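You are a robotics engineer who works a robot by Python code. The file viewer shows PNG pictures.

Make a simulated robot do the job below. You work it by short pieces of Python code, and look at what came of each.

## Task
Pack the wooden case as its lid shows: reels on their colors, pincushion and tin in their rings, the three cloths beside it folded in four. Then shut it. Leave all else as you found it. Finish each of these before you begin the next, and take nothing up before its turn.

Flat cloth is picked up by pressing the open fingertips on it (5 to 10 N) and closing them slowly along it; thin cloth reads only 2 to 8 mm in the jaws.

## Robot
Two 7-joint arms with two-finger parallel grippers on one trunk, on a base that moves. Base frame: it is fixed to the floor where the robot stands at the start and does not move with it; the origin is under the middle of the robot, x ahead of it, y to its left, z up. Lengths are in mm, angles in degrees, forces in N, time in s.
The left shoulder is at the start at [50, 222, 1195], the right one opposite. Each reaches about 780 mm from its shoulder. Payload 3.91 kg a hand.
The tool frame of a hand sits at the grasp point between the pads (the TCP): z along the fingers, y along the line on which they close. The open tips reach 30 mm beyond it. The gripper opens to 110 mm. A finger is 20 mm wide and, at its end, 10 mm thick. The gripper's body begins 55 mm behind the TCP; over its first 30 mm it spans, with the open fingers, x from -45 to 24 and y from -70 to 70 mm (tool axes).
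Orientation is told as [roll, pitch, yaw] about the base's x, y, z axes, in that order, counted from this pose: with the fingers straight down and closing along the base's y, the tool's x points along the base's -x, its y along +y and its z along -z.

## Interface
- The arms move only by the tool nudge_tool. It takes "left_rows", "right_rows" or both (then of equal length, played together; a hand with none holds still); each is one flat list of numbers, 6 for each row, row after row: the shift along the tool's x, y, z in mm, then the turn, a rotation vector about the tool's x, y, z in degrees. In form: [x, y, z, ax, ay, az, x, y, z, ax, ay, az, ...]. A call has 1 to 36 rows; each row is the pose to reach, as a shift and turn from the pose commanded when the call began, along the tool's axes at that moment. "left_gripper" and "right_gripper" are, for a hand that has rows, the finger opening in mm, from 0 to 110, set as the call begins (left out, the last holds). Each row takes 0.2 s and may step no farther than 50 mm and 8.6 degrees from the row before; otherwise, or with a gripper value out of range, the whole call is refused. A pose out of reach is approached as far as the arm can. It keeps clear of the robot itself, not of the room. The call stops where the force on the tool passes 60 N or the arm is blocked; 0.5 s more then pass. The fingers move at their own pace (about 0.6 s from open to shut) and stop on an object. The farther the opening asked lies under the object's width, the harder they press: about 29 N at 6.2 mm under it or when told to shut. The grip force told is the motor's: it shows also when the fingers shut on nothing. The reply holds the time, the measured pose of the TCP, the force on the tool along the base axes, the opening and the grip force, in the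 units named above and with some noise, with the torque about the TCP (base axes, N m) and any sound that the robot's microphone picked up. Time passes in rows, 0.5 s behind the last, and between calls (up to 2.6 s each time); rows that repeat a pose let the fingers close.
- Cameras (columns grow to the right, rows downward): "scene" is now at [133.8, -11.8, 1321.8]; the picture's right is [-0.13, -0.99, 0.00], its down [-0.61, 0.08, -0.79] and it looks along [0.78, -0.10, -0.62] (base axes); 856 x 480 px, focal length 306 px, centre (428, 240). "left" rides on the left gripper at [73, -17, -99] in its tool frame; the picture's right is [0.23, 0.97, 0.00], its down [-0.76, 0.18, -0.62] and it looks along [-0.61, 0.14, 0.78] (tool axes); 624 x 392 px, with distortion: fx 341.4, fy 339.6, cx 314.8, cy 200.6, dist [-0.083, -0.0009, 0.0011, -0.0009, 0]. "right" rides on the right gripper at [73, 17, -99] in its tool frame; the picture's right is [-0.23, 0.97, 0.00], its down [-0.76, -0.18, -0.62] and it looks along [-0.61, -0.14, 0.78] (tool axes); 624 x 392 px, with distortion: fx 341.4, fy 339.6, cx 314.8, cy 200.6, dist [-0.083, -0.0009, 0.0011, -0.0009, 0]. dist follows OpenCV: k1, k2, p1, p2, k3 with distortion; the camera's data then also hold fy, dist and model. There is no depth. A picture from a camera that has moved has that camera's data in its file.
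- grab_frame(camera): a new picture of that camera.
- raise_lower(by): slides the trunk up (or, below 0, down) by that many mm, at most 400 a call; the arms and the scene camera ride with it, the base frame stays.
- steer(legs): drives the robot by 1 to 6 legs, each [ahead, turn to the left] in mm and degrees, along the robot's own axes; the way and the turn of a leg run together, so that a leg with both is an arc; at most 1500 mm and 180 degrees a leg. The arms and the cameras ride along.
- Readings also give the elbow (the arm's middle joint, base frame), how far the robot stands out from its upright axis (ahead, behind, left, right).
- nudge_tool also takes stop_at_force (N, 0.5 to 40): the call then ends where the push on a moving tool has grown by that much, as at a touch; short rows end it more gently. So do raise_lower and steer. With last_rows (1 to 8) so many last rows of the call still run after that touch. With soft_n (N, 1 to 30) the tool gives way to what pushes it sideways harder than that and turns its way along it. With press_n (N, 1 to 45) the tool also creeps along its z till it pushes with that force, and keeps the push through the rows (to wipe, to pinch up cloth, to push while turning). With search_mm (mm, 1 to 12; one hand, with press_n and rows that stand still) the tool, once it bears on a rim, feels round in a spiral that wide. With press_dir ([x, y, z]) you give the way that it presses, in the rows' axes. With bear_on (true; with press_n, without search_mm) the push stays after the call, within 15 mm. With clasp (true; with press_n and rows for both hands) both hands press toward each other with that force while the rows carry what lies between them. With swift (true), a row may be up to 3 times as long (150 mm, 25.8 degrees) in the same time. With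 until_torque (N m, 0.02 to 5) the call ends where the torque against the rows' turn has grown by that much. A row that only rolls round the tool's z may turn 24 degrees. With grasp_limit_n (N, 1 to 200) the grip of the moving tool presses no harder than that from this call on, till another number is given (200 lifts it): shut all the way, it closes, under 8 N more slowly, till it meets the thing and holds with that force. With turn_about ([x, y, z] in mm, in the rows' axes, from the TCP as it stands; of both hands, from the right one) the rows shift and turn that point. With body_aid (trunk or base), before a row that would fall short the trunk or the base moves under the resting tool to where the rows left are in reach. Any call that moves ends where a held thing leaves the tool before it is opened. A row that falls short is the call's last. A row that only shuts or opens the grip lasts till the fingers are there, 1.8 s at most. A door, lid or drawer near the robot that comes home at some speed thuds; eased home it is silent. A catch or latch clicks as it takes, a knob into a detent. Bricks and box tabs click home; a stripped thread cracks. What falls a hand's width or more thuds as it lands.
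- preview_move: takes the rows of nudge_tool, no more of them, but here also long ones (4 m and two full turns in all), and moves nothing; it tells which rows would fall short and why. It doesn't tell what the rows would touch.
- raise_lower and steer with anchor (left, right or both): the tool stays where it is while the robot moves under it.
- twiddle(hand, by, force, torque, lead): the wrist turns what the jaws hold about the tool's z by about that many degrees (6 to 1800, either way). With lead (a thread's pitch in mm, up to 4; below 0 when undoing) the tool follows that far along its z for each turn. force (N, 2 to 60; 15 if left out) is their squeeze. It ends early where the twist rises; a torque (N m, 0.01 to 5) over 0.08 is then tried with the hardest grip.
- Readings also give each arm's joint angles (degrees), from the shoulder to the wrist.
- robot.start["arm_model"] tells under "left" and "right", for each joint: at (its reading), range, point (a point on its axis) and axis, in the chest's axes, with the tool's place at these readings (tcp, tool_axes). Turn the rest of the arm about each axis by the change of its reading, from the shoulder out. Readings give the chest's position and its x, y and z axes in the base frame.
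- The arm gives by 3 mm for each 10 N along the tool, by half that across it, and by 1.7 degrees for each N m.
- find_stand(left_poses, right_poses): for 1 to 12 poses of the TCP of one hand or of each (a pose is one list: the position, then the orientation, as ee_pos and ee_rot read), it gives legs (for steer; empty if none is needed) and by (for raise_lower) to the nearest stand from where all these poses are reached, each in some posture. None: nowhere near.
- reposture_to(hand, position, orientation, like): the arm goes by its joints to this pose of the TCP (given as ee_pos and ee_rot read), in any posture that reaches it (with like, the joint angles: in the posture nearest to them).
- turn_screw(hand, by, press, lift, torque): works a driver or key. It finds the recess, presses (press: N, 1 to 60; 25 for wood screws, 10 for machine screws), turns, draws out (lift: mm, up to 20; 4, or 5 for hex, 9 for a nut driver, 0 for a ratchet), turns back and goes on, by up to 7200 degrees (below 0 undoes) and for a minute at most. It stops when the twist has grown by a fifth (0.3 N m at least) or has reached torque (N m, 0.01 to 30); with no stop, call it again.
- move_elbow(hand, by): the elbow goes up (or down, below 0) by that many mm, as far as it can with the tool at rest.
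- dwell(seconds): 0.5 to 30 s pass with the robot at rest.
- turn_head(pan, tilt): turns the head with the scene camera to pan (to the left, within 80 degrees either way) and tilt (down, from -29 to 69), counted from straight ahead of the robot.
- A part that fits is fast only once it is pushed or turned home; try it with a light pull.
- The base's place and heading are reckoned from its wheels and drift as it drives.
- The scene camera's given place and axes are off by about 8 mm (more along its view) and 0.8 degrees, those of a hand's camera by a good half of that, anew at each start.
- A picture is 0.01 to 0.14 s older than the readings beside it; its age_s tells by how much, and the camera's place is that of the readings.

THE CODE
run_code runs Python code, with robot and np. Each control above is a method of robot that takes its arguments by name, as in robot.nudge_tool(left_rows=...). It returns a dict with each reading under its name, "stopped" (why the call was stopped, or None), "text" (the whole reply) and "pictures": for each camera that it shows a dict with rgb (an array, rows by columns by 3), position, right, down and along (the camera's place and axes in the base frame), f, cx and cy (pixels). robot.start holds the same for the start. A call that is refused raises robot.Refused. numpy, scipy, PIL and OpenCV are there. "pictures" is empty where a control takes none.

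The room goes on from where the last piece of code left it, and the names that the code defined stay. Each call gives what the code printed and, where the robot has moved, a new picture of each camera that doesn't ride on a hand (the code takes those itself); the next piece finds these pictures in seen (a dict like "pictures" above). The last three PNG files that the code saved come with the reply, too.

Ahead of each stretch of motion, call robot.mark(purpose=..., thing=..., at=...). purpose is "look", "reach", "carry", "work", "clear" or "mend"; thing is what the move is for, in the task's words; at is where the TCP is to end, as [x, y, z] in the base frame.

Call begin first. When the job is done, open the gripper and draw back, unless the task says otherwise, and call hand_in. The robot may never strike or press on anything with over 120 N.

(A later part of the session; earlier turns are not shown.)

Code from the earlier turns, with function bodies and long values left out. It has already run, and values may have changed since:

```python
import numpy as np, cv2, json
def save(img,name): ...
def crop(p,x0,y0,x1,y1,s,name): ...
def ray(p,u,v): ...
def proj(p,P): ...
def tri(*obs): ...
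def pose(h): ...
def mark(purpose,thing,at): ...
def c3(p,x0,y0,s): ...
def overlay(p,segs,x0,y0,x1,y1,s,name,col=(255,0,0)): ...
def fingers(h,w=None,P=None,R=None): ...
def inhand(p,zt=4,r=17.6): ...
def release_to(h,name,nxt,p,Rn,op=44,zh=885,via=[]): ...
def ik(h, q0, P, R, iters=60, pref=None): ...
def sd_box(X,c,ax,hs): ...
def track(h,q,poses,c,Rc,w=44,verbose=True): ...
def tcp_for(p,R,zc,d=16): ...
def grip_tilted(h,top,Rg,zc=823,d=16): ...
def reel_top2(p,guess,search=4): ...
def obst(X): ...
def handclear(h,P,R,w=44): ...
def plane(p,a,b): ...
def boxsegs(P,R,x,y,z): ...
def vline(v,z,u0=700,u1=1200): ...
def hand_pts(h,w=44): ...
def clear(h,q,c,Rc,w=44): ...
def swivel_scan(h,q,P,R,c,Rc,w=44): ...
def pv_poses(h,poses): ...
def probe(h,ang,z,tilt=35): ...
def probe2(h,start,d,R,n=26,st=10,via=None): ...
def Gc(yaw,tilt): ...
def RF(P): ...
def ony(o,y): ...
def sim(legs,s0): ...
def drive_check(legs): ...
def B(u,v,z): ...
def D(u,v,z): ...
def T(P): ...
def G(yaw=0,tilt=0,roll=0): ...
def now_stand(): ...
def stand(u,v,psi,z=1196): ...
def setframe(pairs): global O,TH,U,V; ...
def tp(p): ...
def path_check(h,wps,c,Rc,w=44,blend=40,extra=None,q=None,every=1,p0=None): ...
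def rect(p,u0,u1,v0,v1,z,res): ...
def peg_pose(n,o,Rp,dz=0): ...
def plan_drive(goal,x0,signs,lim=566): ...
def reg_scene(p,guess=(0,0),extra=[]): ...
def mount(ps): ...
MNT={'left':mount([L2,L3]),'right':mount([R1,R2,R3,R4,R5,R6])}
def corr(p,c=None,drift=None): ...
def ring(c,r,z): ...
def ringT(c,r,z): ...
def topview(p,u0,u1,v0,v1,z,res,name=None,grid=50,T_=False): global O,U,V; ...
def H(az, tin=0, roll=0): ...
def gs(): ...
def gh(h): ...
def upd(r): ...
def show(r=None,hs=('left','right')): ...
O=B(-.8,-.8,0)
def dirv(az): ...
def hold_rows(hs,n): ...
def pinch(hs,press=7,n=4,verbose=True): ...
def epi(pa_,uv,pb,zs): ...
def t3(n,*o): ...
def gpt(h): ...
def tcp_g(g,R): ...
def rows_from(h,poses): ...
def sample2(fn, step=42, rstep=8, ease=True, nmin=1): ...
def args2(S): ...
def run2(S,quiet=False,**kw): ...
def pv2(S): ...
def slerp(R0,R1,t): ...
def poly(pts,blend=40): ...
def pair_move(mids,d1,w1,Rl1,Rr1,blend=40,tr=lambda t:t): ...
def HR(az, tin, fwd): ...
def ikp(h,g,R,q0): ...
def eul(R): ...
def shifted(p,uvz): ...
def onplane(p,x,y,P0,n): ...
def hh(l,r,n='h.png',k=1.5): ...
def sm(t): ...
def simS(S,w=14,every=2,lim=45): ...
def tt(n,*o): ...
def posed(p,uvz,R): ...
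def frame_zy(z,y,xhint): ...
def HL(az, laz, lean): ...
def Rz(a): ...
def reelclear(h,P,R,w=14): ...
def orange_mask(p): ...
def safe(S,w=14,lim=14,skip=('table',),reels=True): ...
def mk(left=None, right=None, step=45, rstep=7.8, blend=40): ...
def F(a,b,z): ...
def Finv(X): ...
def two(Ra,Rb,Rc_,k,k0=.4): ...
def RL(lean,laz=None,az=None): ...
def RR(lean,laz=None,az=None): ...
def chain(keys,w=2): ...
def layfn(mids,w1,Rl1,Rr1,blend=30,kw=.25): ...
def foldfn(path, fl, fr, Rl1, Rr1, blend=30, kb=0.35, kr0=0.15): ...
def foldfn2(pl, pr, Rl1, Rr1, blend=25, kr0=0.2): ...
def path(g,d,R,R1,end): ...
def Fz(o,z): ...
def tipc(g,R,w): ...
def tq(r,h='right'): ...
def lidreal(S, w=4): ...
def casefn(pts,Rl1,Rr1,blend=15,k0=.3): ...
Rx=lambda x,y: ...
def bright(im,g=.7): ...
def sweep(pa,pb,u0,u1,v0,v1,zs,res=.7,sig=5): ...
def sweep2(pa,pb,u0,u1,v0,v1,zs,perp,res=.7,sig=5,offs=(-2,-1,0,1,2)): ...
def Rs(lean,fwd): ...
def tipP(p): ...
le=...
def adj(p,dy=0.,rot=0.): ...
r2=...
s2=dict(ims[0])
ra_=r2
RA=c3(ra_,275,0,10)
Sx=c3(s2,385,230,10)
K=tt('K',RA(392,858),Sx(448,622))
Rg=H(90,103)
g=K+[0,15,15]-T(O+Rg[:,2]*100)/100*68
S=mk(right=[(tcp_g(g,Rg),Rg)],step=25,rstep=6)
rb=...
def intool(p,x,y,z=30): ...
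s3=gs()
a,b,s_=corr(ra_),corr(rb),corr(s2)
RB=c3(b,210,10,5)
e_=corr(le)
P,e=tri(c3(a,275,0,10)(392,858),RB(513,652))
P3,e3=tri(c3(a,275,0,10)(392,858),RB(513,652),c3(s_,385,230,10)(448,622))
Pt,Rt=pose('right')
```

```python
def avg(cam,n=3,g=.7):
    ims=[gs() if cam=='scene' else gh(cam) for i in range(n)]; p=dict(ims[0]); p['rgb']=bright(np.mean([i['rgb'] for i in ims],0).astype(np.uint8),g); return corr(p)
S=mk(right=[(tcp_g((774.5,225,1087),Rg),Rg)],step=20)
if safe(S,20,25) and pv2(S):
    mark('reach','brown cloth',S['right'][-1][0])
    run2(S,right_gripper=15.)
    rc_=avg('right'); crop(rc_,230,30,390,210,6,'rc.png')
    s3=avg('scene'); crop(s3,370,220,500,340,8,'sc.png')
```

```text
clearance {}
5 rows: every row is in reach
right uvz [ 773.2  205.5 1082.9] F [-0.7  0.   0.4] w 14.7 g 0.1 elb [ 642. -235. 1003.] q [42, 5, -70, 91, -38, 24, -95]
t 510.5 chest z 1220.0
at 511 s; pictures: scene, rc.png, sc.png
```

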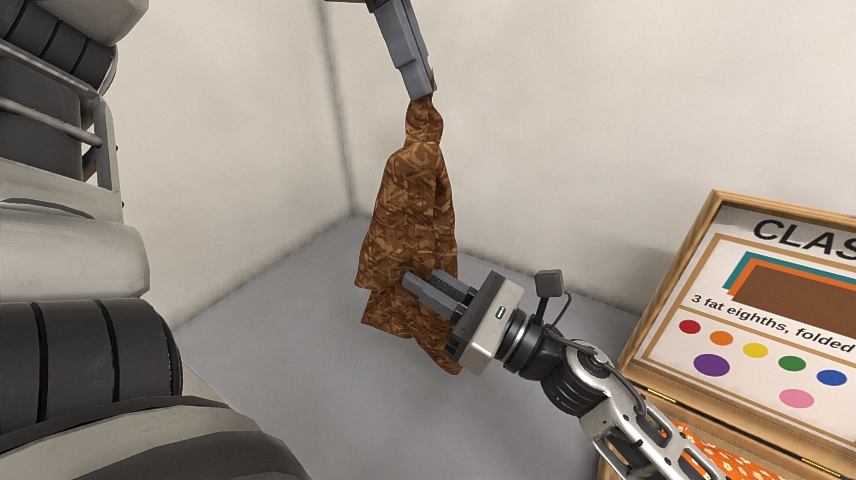

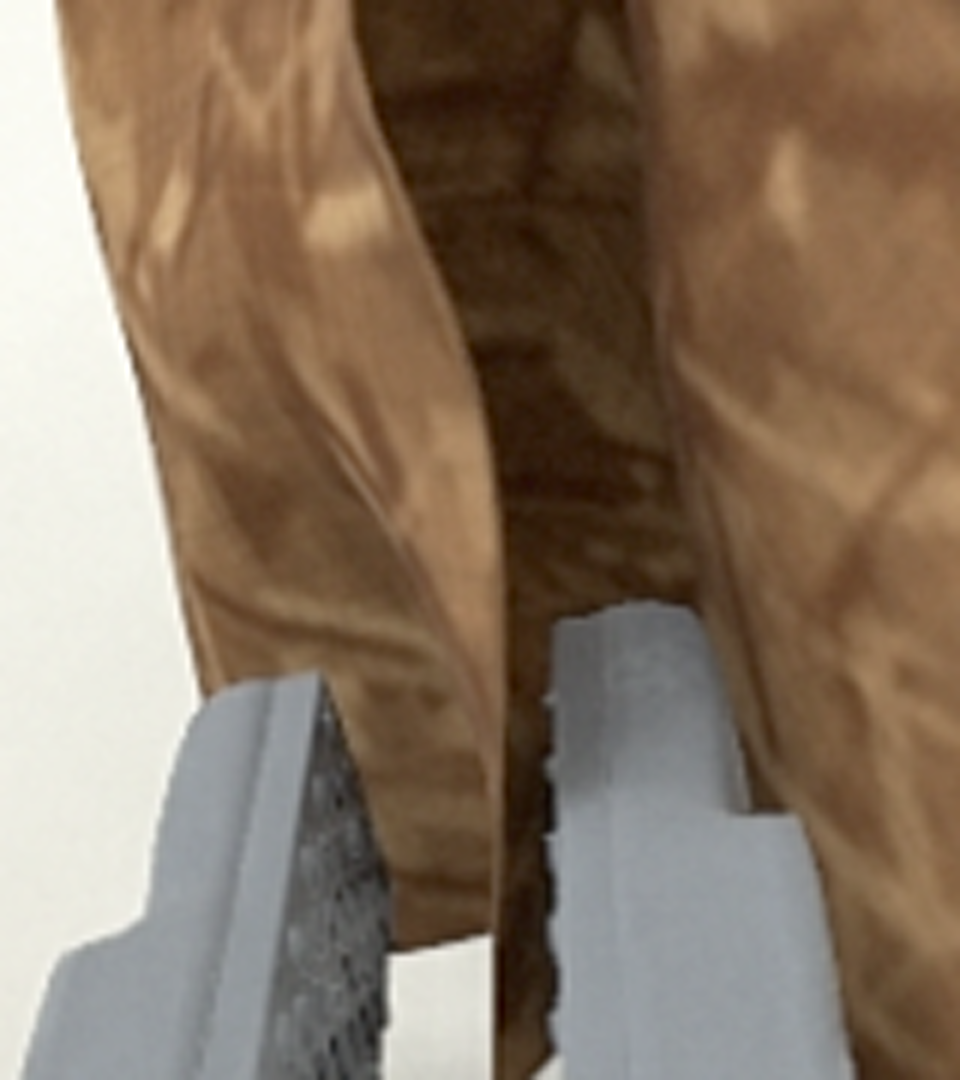

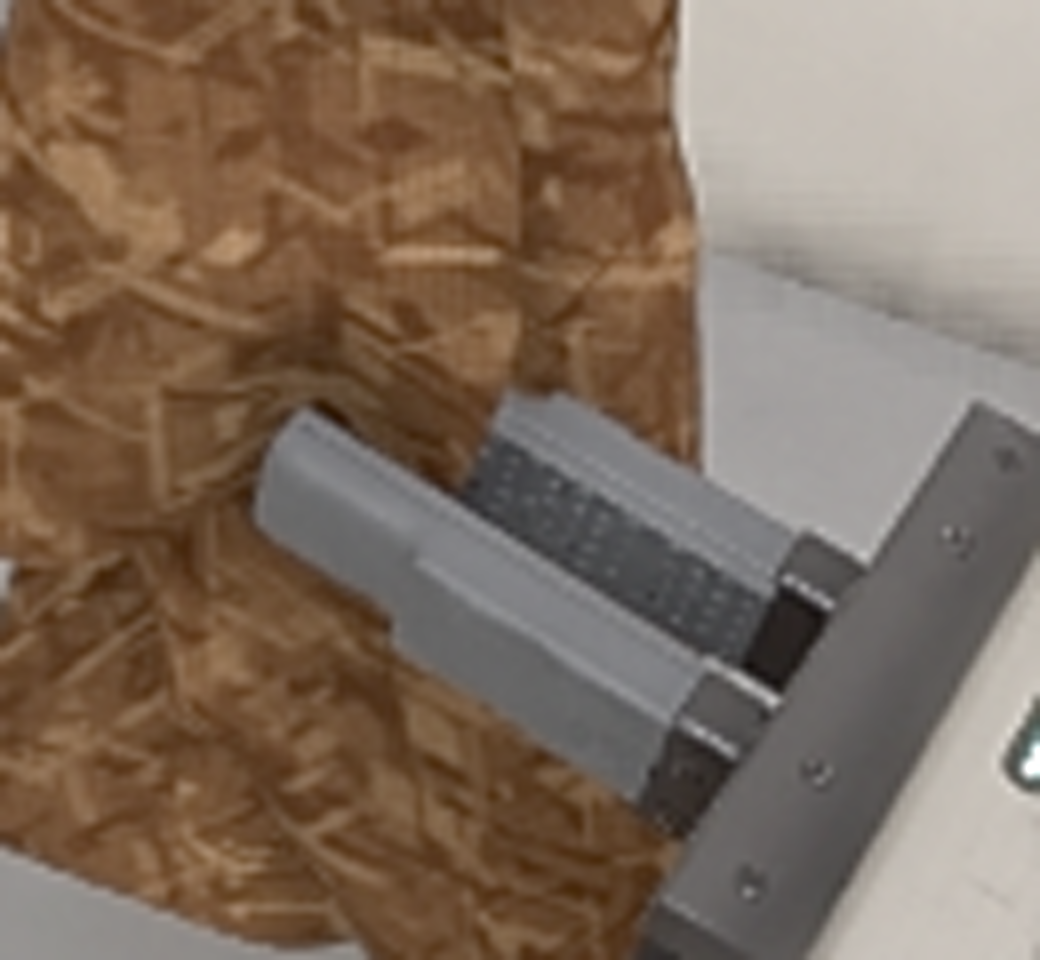

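```python
crop(rc_,280,170,350,250,8,'rc.png')
sub=rc_['rgb'][195:250,305:325].astype(float); m=(sub[...,0]-sub[...,2])>25
ys,xs=np.where(m[:, 4:14]); print(ys.max()+195)
r=upd(robot.nudge_tool(**hold_rows(['right'],3),right_gripper=0.,grasp_limit_n=15)); show(r,['right'])
rd=avg('right'); crop(rd,230,30,390,260,4.5,'rd.png')
```

```text
213
right uvz [ 773.8  205.6 1082.5] F [-0.8  0.   0.6] w 1.6 g 14.9 elb [ 642. -234. 1003.] q [42, 5, -70, 91, -38, 24, -95]
t 512.6 chest z 1220.0
at 513 s; pictures: scene, rc.png, rd.png
```

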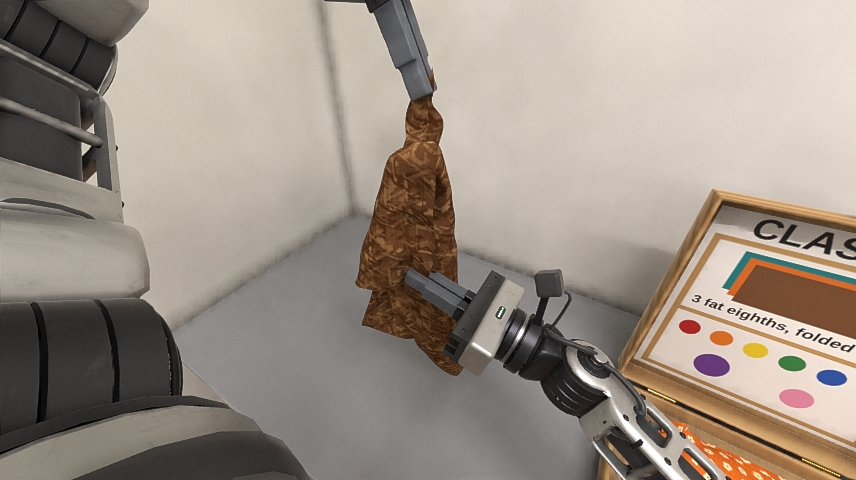

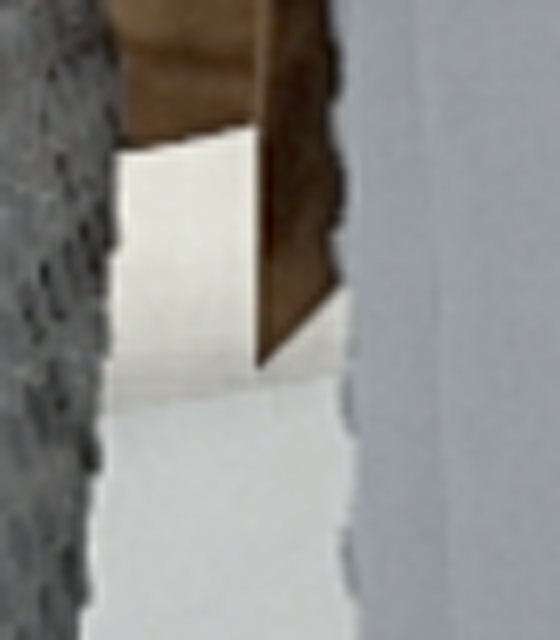

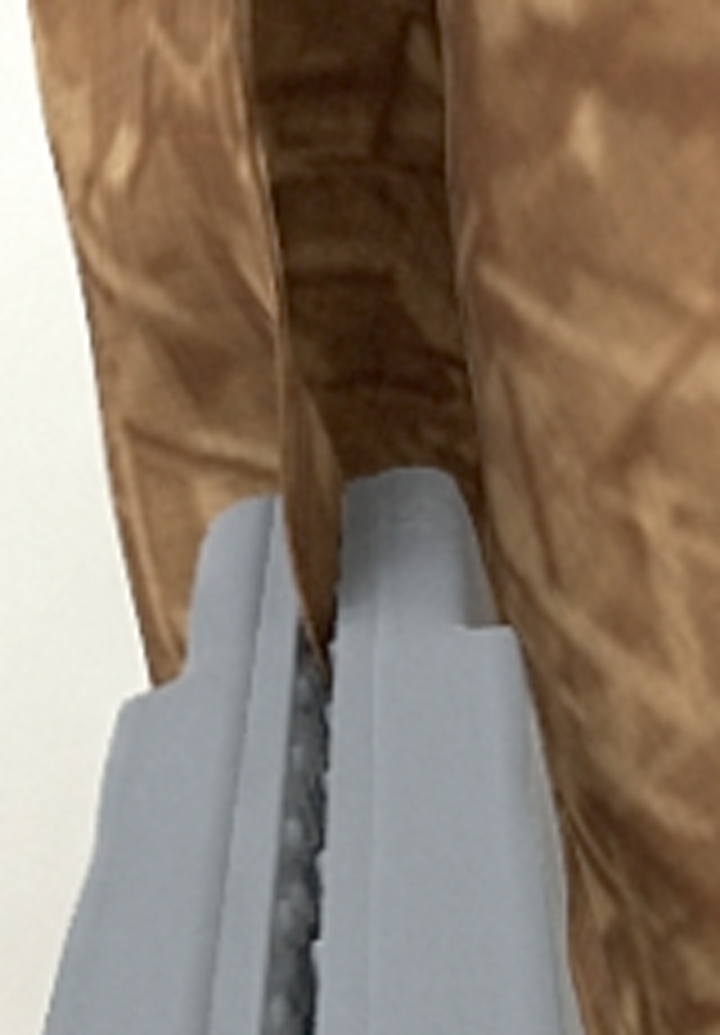

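```python
print('corner in right tool',intool(rc_,312,215.5,z=2),intool(rc_,312,215.5,z=6))
AL=8.; E1=dirv(AL); E2=dirv(AL+90)
fn=pair_move([np.array([785,175,1235.]),np.array([765,140,1270.])],E2,218,RL(38),RR(30),blend=30)
S=sample2(fn,step=24,rstep=5.5)
simS(S,2,every=4)
if safe(S,2,25) and pv2(S):
    mark('work','brown cloth',S['right'][-1][0])
    run2(S)
    s3=avg('scene',1); save(cv2.resize(s3['rgb'],None,fx=1.5,fy=1.5,interpolation=cv2.INTER_CUBIC),'s.png')
```

```text
corner in right tool [-9.3 -0.1  2. ] [-12.7  -0.9   6. ]
left 0 [798, 246, 1321] [144, 66, -101, 100, -46, 101, 152] 0.0 {}
left 4 [789, 264, 1327] [145, 70, -100, 100, -44, 102, 151] 0.0 {}
left 8 [775, 272, 1316] [145, 76, -100, 105, -43, 100, 151] 0.0 {}
left 12 [754, 266, 1294] [144, 83, -100, 113, -42, 96, 152] 0.0 {}
left 14 [748, 260, 1286] [144, 85, -100, 116, -42, 94, 153] 0.0 {}
right 0 [775, 195, 1087] [46, 8, -73, 94, -39, 22, -91] 0.0 {}
right 4 [783, 122, 1130] [82, 25, -91, 108, -38, 19, -64] 0.0 {}
right 8 [787, 63, 1191] [110, 29, -99, 107, -36, 37, -48] 0.0 {}
right 12 [784, 28, 1265] [128, 24, -100, 96, -33, 64, -40] 0.0 {}
right 14 [782, 22, 1287] [132, 21, -100, 90, -32, 72, -39] 0.0 {}
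clearance {}
15 rows: every row is in reach
left uvz [ 748.   260.5 1286. ] F [ 1.2  3.3 -0.6] w 1.9 g 14.6 elb [ 567.  530. 1256.] q [143, 84, -98, 116, -42, 94, 153]
right uvz [ 782.    22.9 1288.2] F [0.3 0.7 1.7] w 1.6 g 14.7 elb [ 646. -311. 1404.] q [131, 20, -98, 89, -34, 74, -38]
t 516.5 chest z 1219.3
at 517 s; pictures: scene, s.png
```

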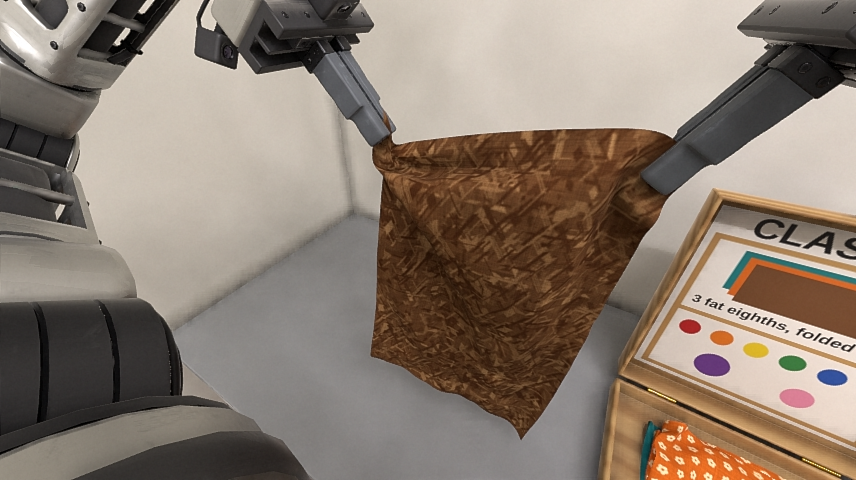

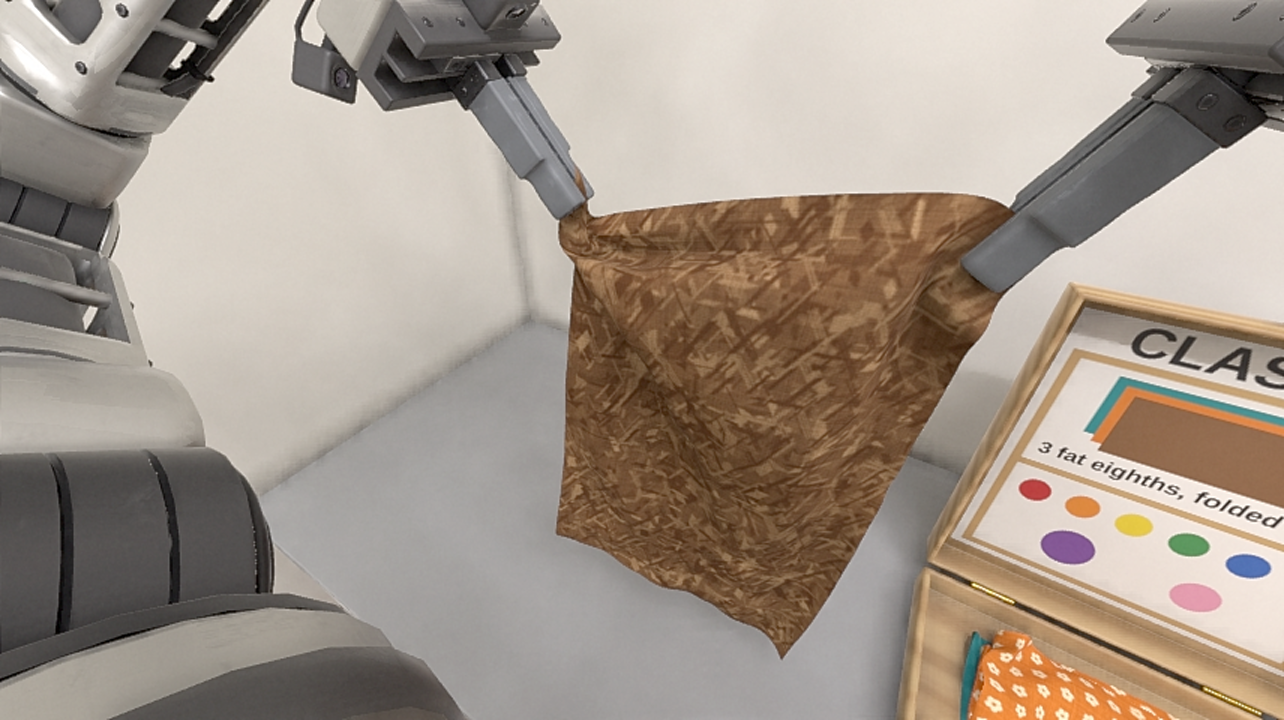

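```python
s3=avg('scene',4); l3=avg('left',4); r3=avg('right',1)
crop(s3,355,100,445,200,10,'sc.png'); crop(l3,240,0,390,170,6,'lc.png')
pl=B(*gpt('left')); nn=D(*E1)
print([Finv(onplane(s3,x,y,pl,nn)).round() - Finv(gpt('left')).round() for x,y in((371,356),(521,438))], np.linalg.norm(gpt('left')-gpt('right')))
```

```text
[array([   0.,   51., -375.]), array([   0., -204., -430.])] 217.84713208340918
at 518 s; pictures: sc.png, lc.png
```

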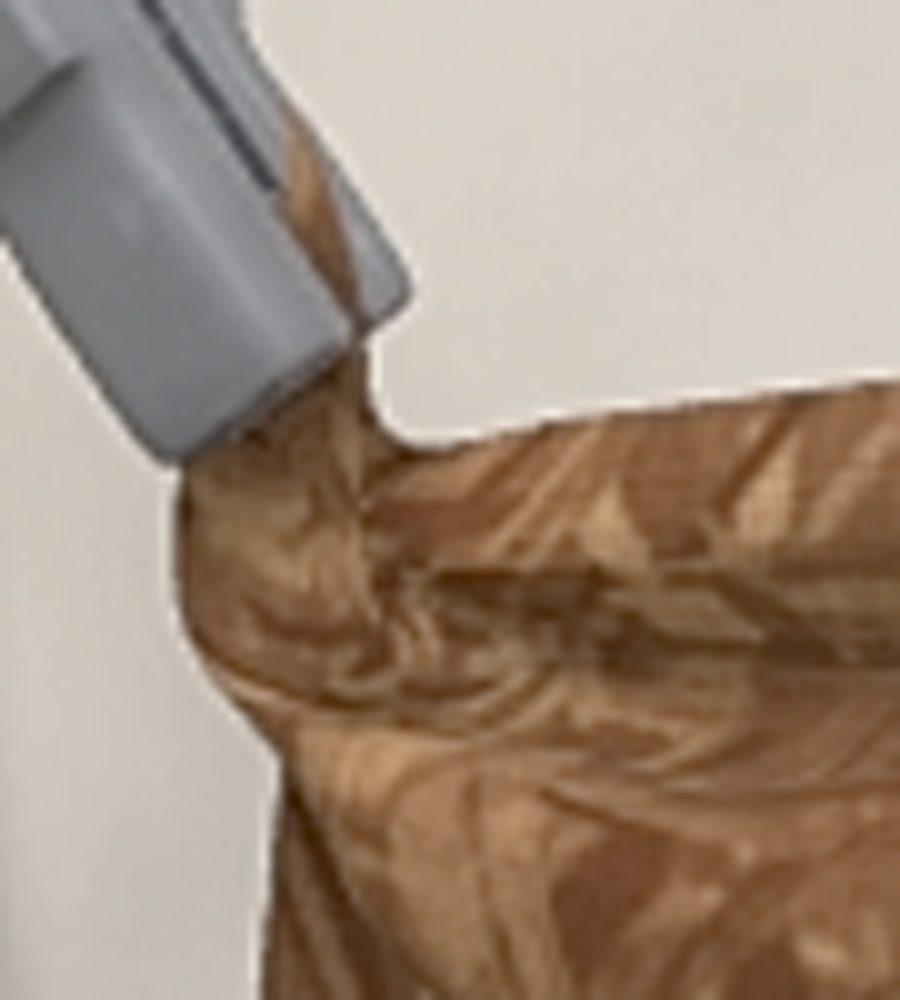

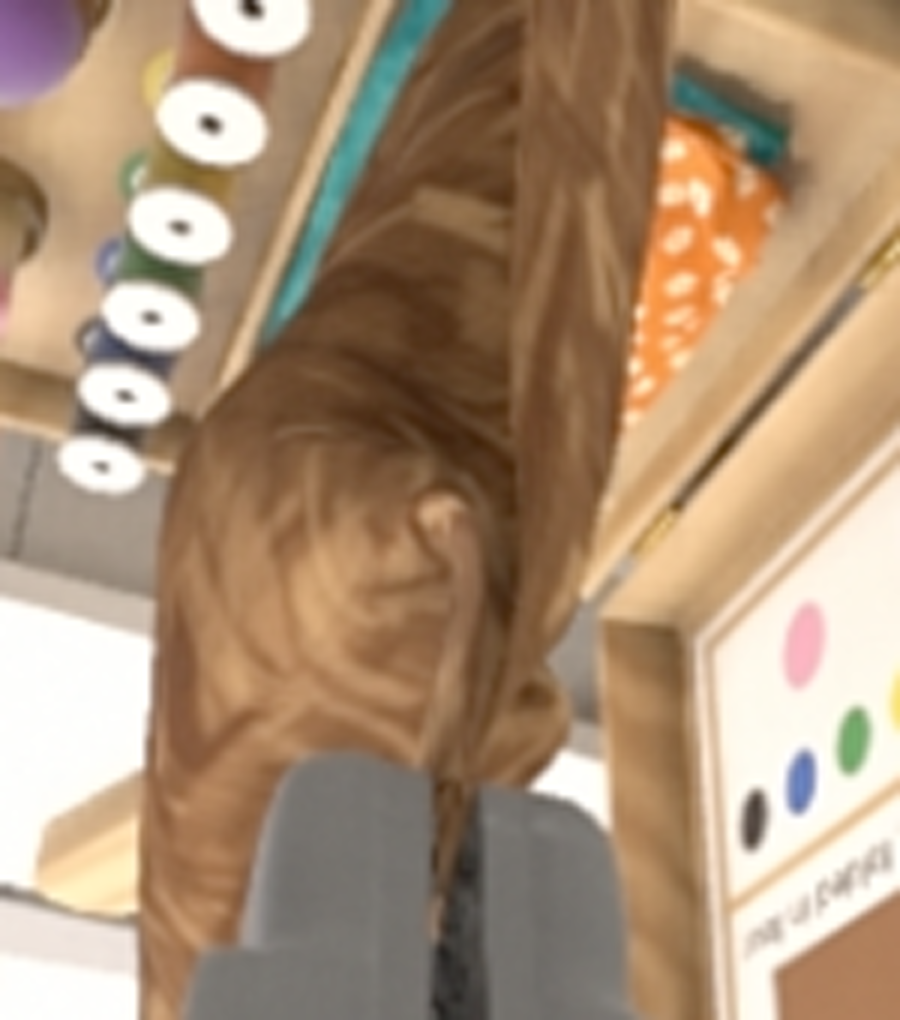

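```python
gl,gr=gpt('left'),gpt('right')
gr1=np.array([800,45,1292.]); dd=np.array([22,112,-168.]); dd=dd/np.linalg.norm(dd); w1=205.
RlH=HL(92,-88,68); RrH=HL(80,20,16)
fn=pair_move([gr1+dd*w1/2],dd,w1,RlH,RrH)
S=sample2(fn,step=26,rstep=5.5)
simS(S,2,every=4)
if safe(S,2,25) and pv2(S):
    mark('mend','brown cloth',S['left'][-1][0])
    run2(S)
    P,R=pose('left')
    S={'left':[(P-R[:,2]*k,R) for k in(0,0,6,18,34,50,62,68)]}
    run2(S,left_gripper=20.)
```

```text
left 0 [753, 258, 1273] [141, 86, -99, 117, -42, 91, 151] 0.0 {}
left 4 [791, 223, 1188] [129, 91, -112, 121, -41, 67, 130] 0.0 {}
left 8 [822, 177, 1130] [117, 83, -122, 118, -24, 48, 102] 0.0 {}
right 0 [783, 21, 1292] [132, 20, -99, 89, -35, 74, -37] 0.0 {}
right 4 [789, 24, 1310] [142, 14, -103, 86, -39, 77, -26] 0.0 {}
right 8 [795, 43, 1311] [148, 5, -107, 82, -43, 80, -17] 0.0 {}
clearance {}
9 rows: every row is in reach
left uvz [ 821.7  175.8 1129.7] F [-2.9  4.6  1. ] w 1.9 g 15.1 elb [ 588.  526. 1231.] q [112, 83, -118, 118, -24, 48, 102]
right uvz [ 795.    43.2 1310.6] F [ 0.2 -0.5 -0.8] w 1.6 g 14.6 elb [ 602. -225. 1469.] q [148, 5, -107, 82, -42, 79, -17]
t 520.5 chest z 1219.3
left uvz [ 819.6  239.2 1155.6] F [-0.8  3.1 -0.7] w 19.8 g 0.0 elb [ 550.  536. 1217.] q [115, 91, -113, 112, -26, 62, 104]
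t 522.7 chest z 1219.3
at 523 s; pictures: scene
```

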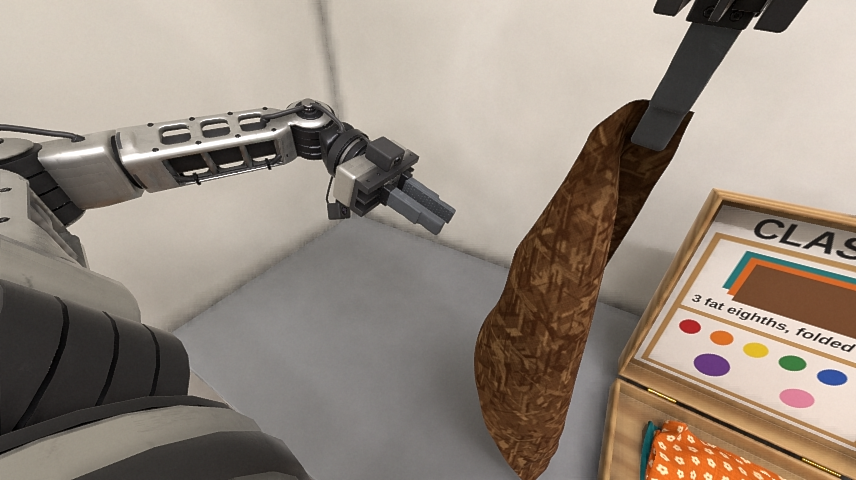

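```python
s3=avg('scene',3); l3=avg('left',3); r3=avg('right',3)
crop(s3,440,80,720,480,2.6,'sc.png'); hh(l3,r3)
```

```text
at 526 s; pictures: sc.png, h.png
```

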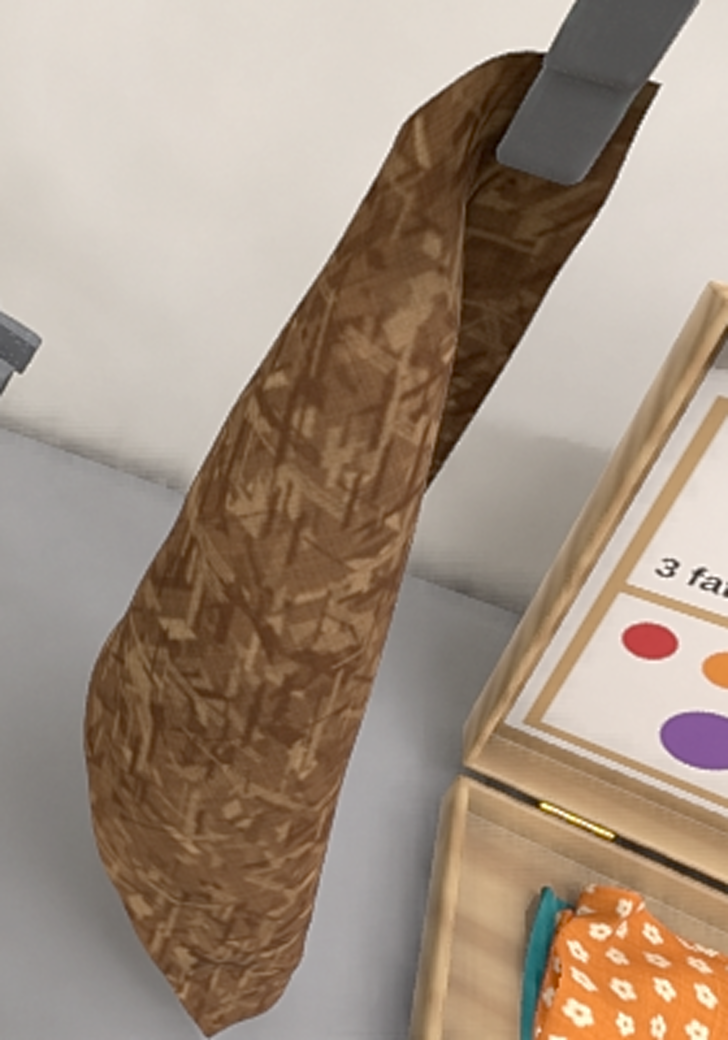

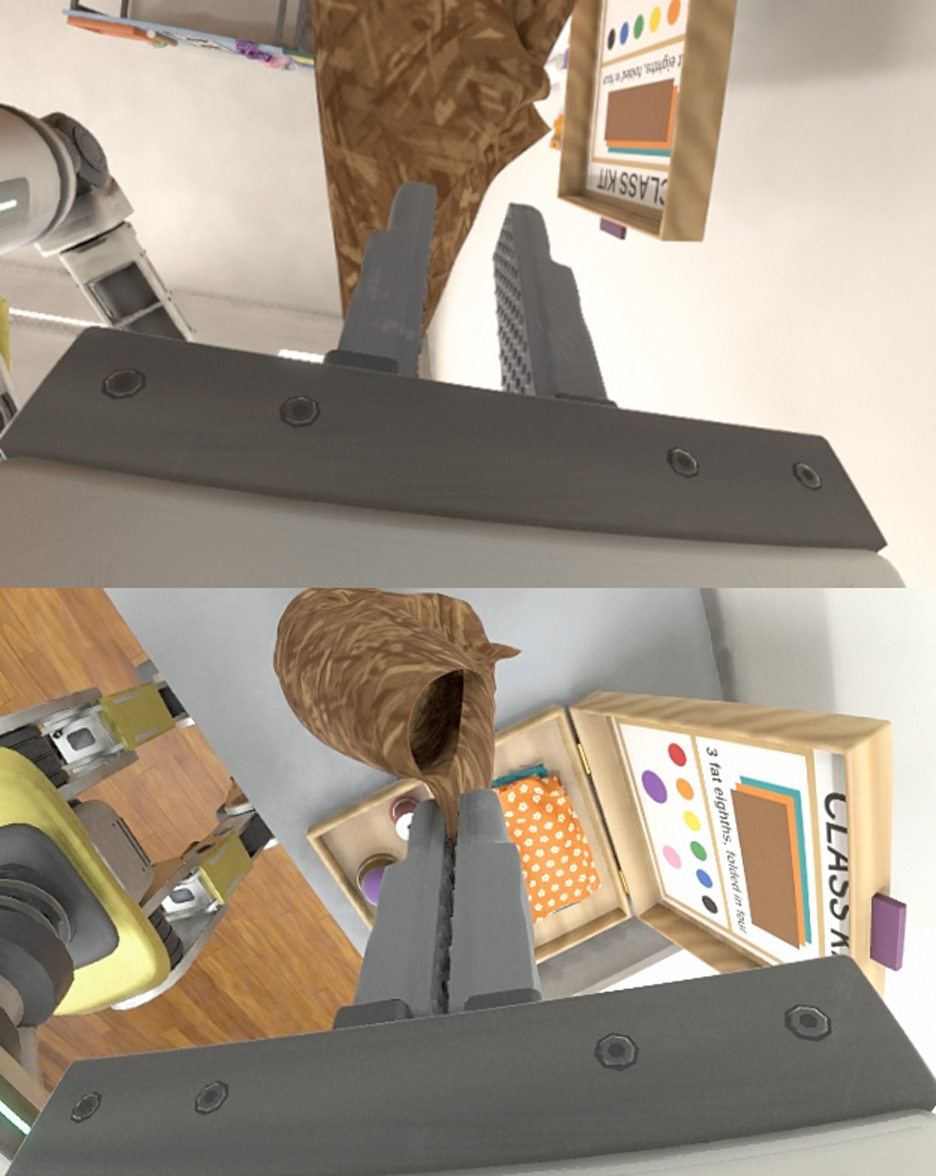

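```python
l3=avg('left',5,.55); r3=avg('right',5,.6)
crop(l3,280,0,400,140,7.5,'lc.png'); crop(r3,240,0,360,110,9,'rc.png')
Lx=lambda x,y:(l3,(x+.5)/1.5-.5,(y+.5)/1.5-.5); Rx=lambda x,y:(r3,(x+.5)/1.5-.5,(y-588+.5)/1.5-.5)
K=tt('K',Lx(552,130),Rx(520,652)); print(proj(s3,B(*K)))
```

```text
K [ 880.9   53.3 1101.5] [0.9, 0.9]
[[580.4 266.2]]
at 526 s; pictures: lc.png, rc.png
```

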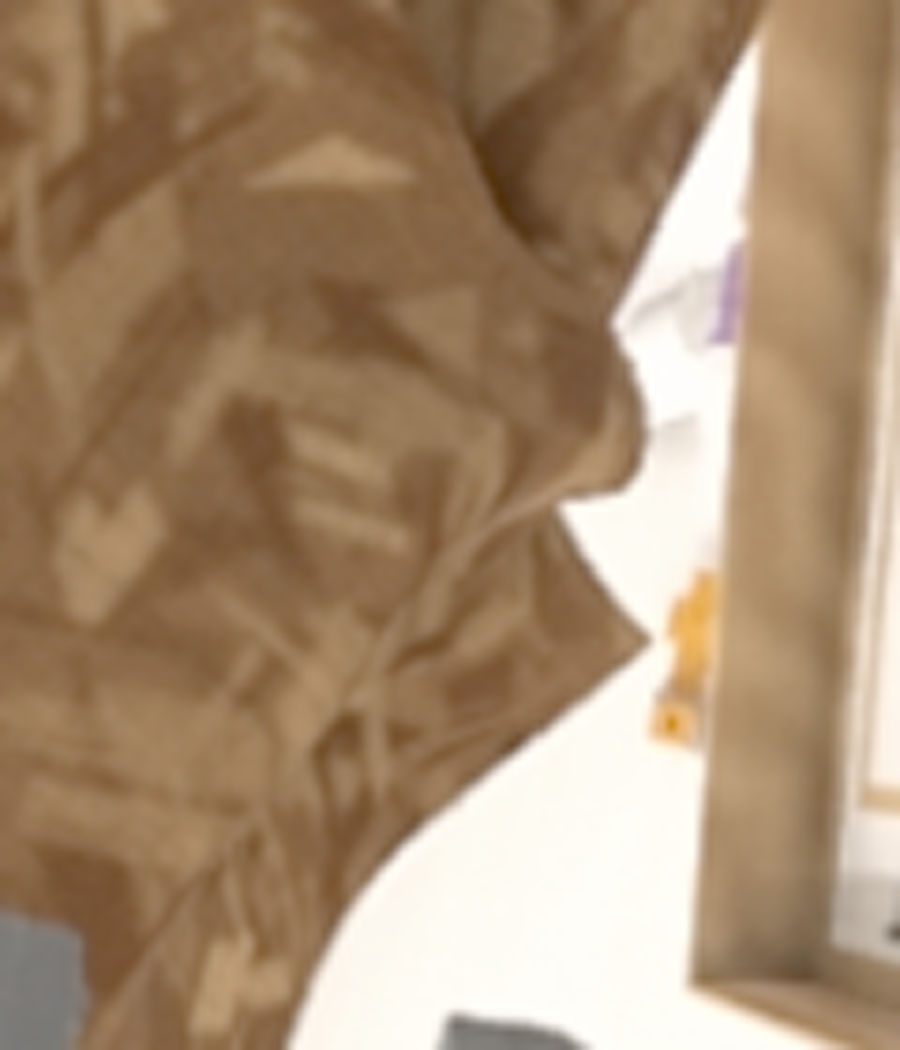

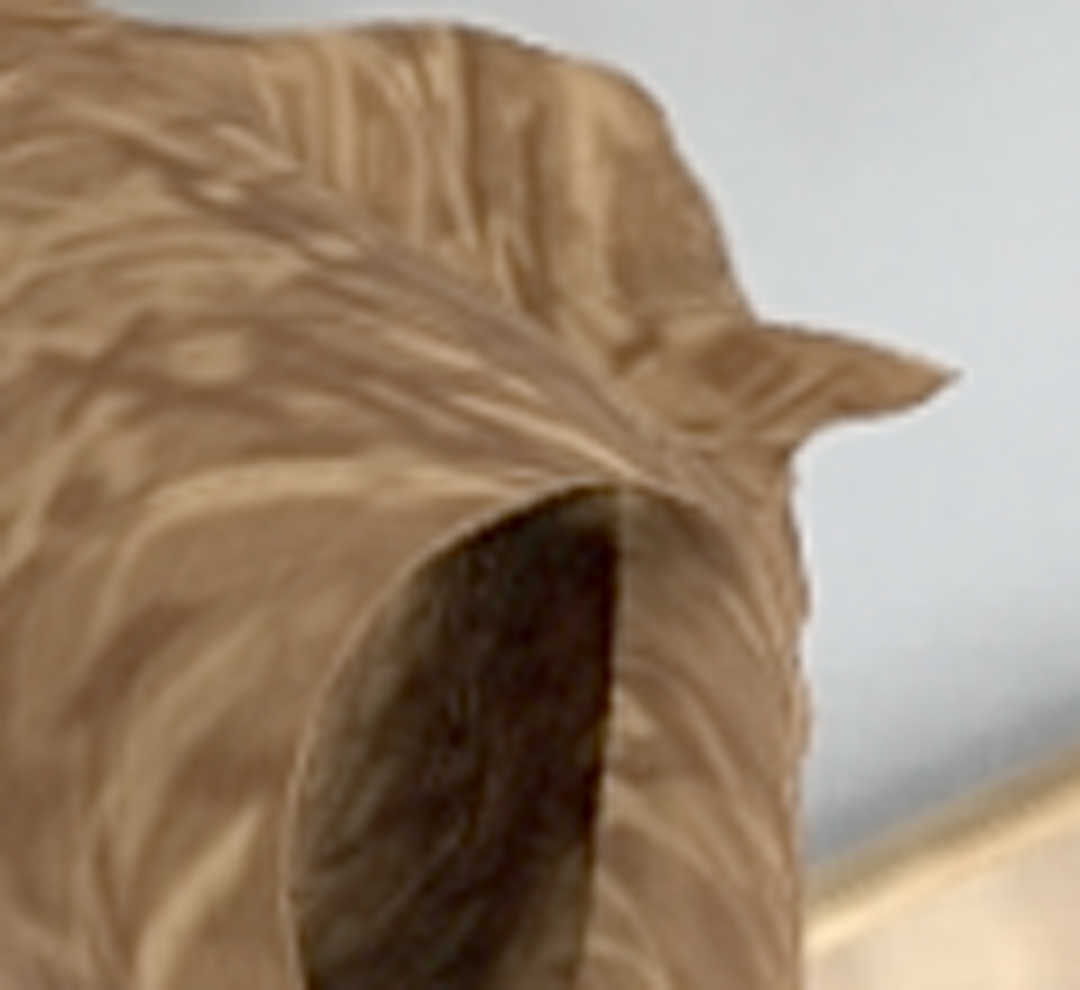

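```python
gr=gpt('right'); Rr0=pose('right')[1]; Rl0=pose('left')[1]; gl=gpt('left')
Rr1=HL(166,20,12); Rl1=HL(88,-92,86); gl1=np.array([798,215,1100.])
def fn(t):
    Rr=slerp(Rr0,Rr1,t); Rl=slerp(Rl0,Rl1,sm(t))
    return {'right':(tcp_g(gr,Rr),Rr),'left':(tcp_g(gl+(gl1-gl)*sm(t),Rl),Rl)}
S=sample2(fn,step=25,rstep=6)
simS(S,20,every=5)
if safe(S,20,25) and pv2(S):
    mark('reach','brown cloth',B(795,130,1101))
    run2(S)
```

```text
right 0 [795, 43, 1311] [148, 5, -106, 82, -43, 80, -20] 0.0 {}
right 5 [795, 43, 1311] [143, 5, -101, 81, -47, 84, -47] 0.0 {}
right 10 [796, 43, 1311] [139, 5, -96, 79, -51, 88, -74] 0.0 {}
right 15 [796, 44, 1311] [136, 4, -92, 78, -54, 92, -98] 0.0 {}
left 0 [820, 239, 1155] [115, 91, -113, 112, -26, 62, 104] 0.0 {}
left 5 [813, 238, 1138] [112, 92, -117, 112, -19, 61, 94] 0.0 {}
left 10 [803, 236, 1112] [107, 91, -123, 110, -7, 63, 77] 0.0 {}
left 15 [799, 235, 1101] [105, 90, -125, 109, -2, 64, 70] 0.0 {}
clearance {}
16 rows: every row is in reach
right uvz [ 796.5   43.6 1311.5] F [ 0.6  0.5 -0.5] w 1.6 g 14.5 elb [ 648. -229. 1432.] q [136, 4, -92, 78, -54, 92, -97]
left uvz [ 798.5  234.6 1101.2] F [-1.   4.3  0.1] w 19.8 g 0.0 elb [ 557.  534. 1213.] q [103, 90, -124, 109, -2, 64, 70]
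t 529.4 chest z 1219.8
at 529 s; pictures: scene
```

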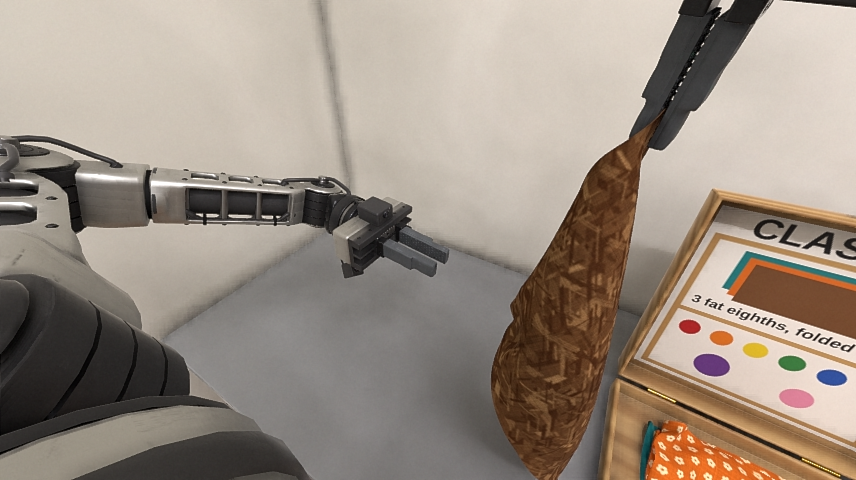

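```python
s3=avg('scene',4); l3=avg('left',4,.6); r3=avg('right',3)
crop(s3,420,80,720,480,2.6,'sc.png'); hh(l3,r3)
```

```text
at 530 s; pictures: sc.png, h.png
```

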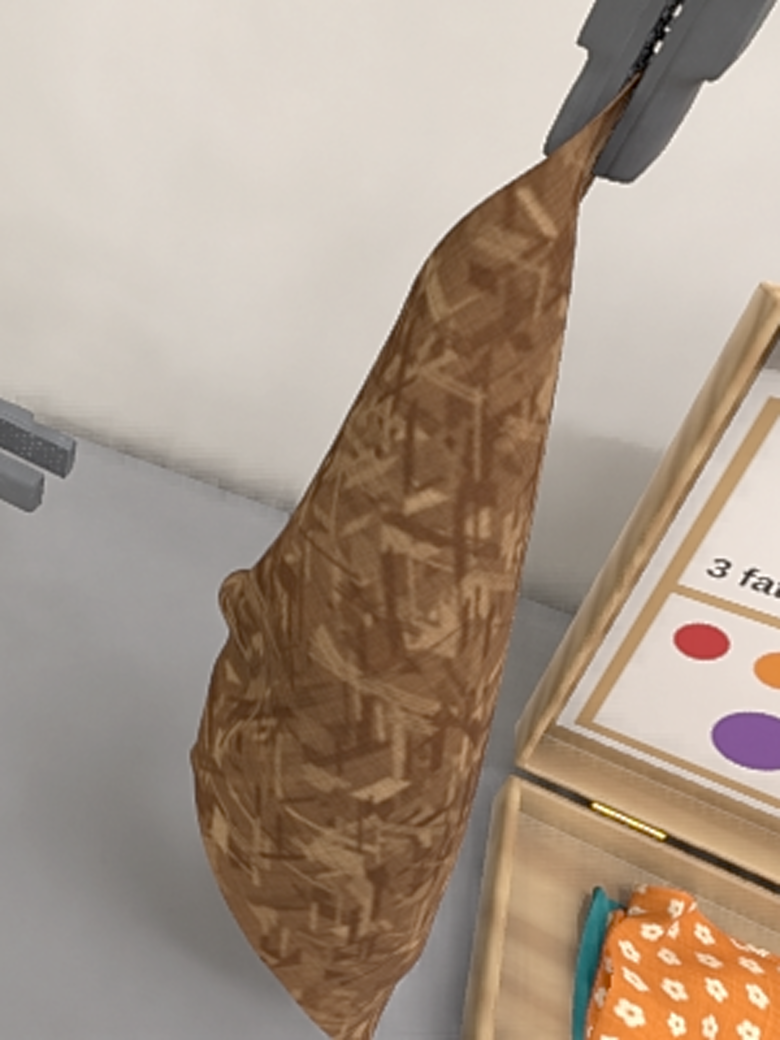

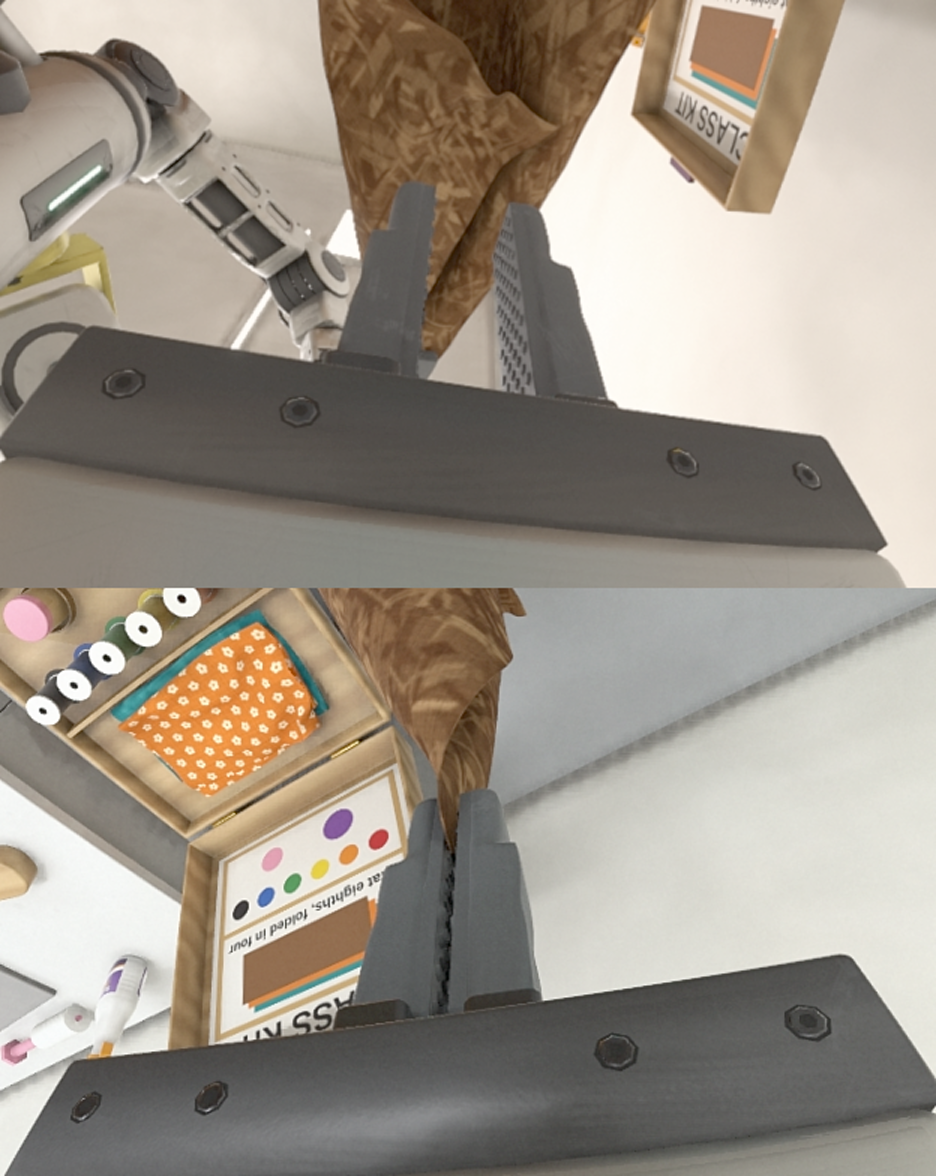

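```python
s3=avg('scene',5,.6); l3=avg('left',5,.55); r3=avg('right',3)
crop(l3,250,0,430,170,6.5,'lc.png'); crop(s3,480,270,560,400,8,'sc.png'); crop(r3,270,0,370,110,8,'rc.png')
```

```text
at 533 s; pictures: lc.png, sc.png, rc.png
```

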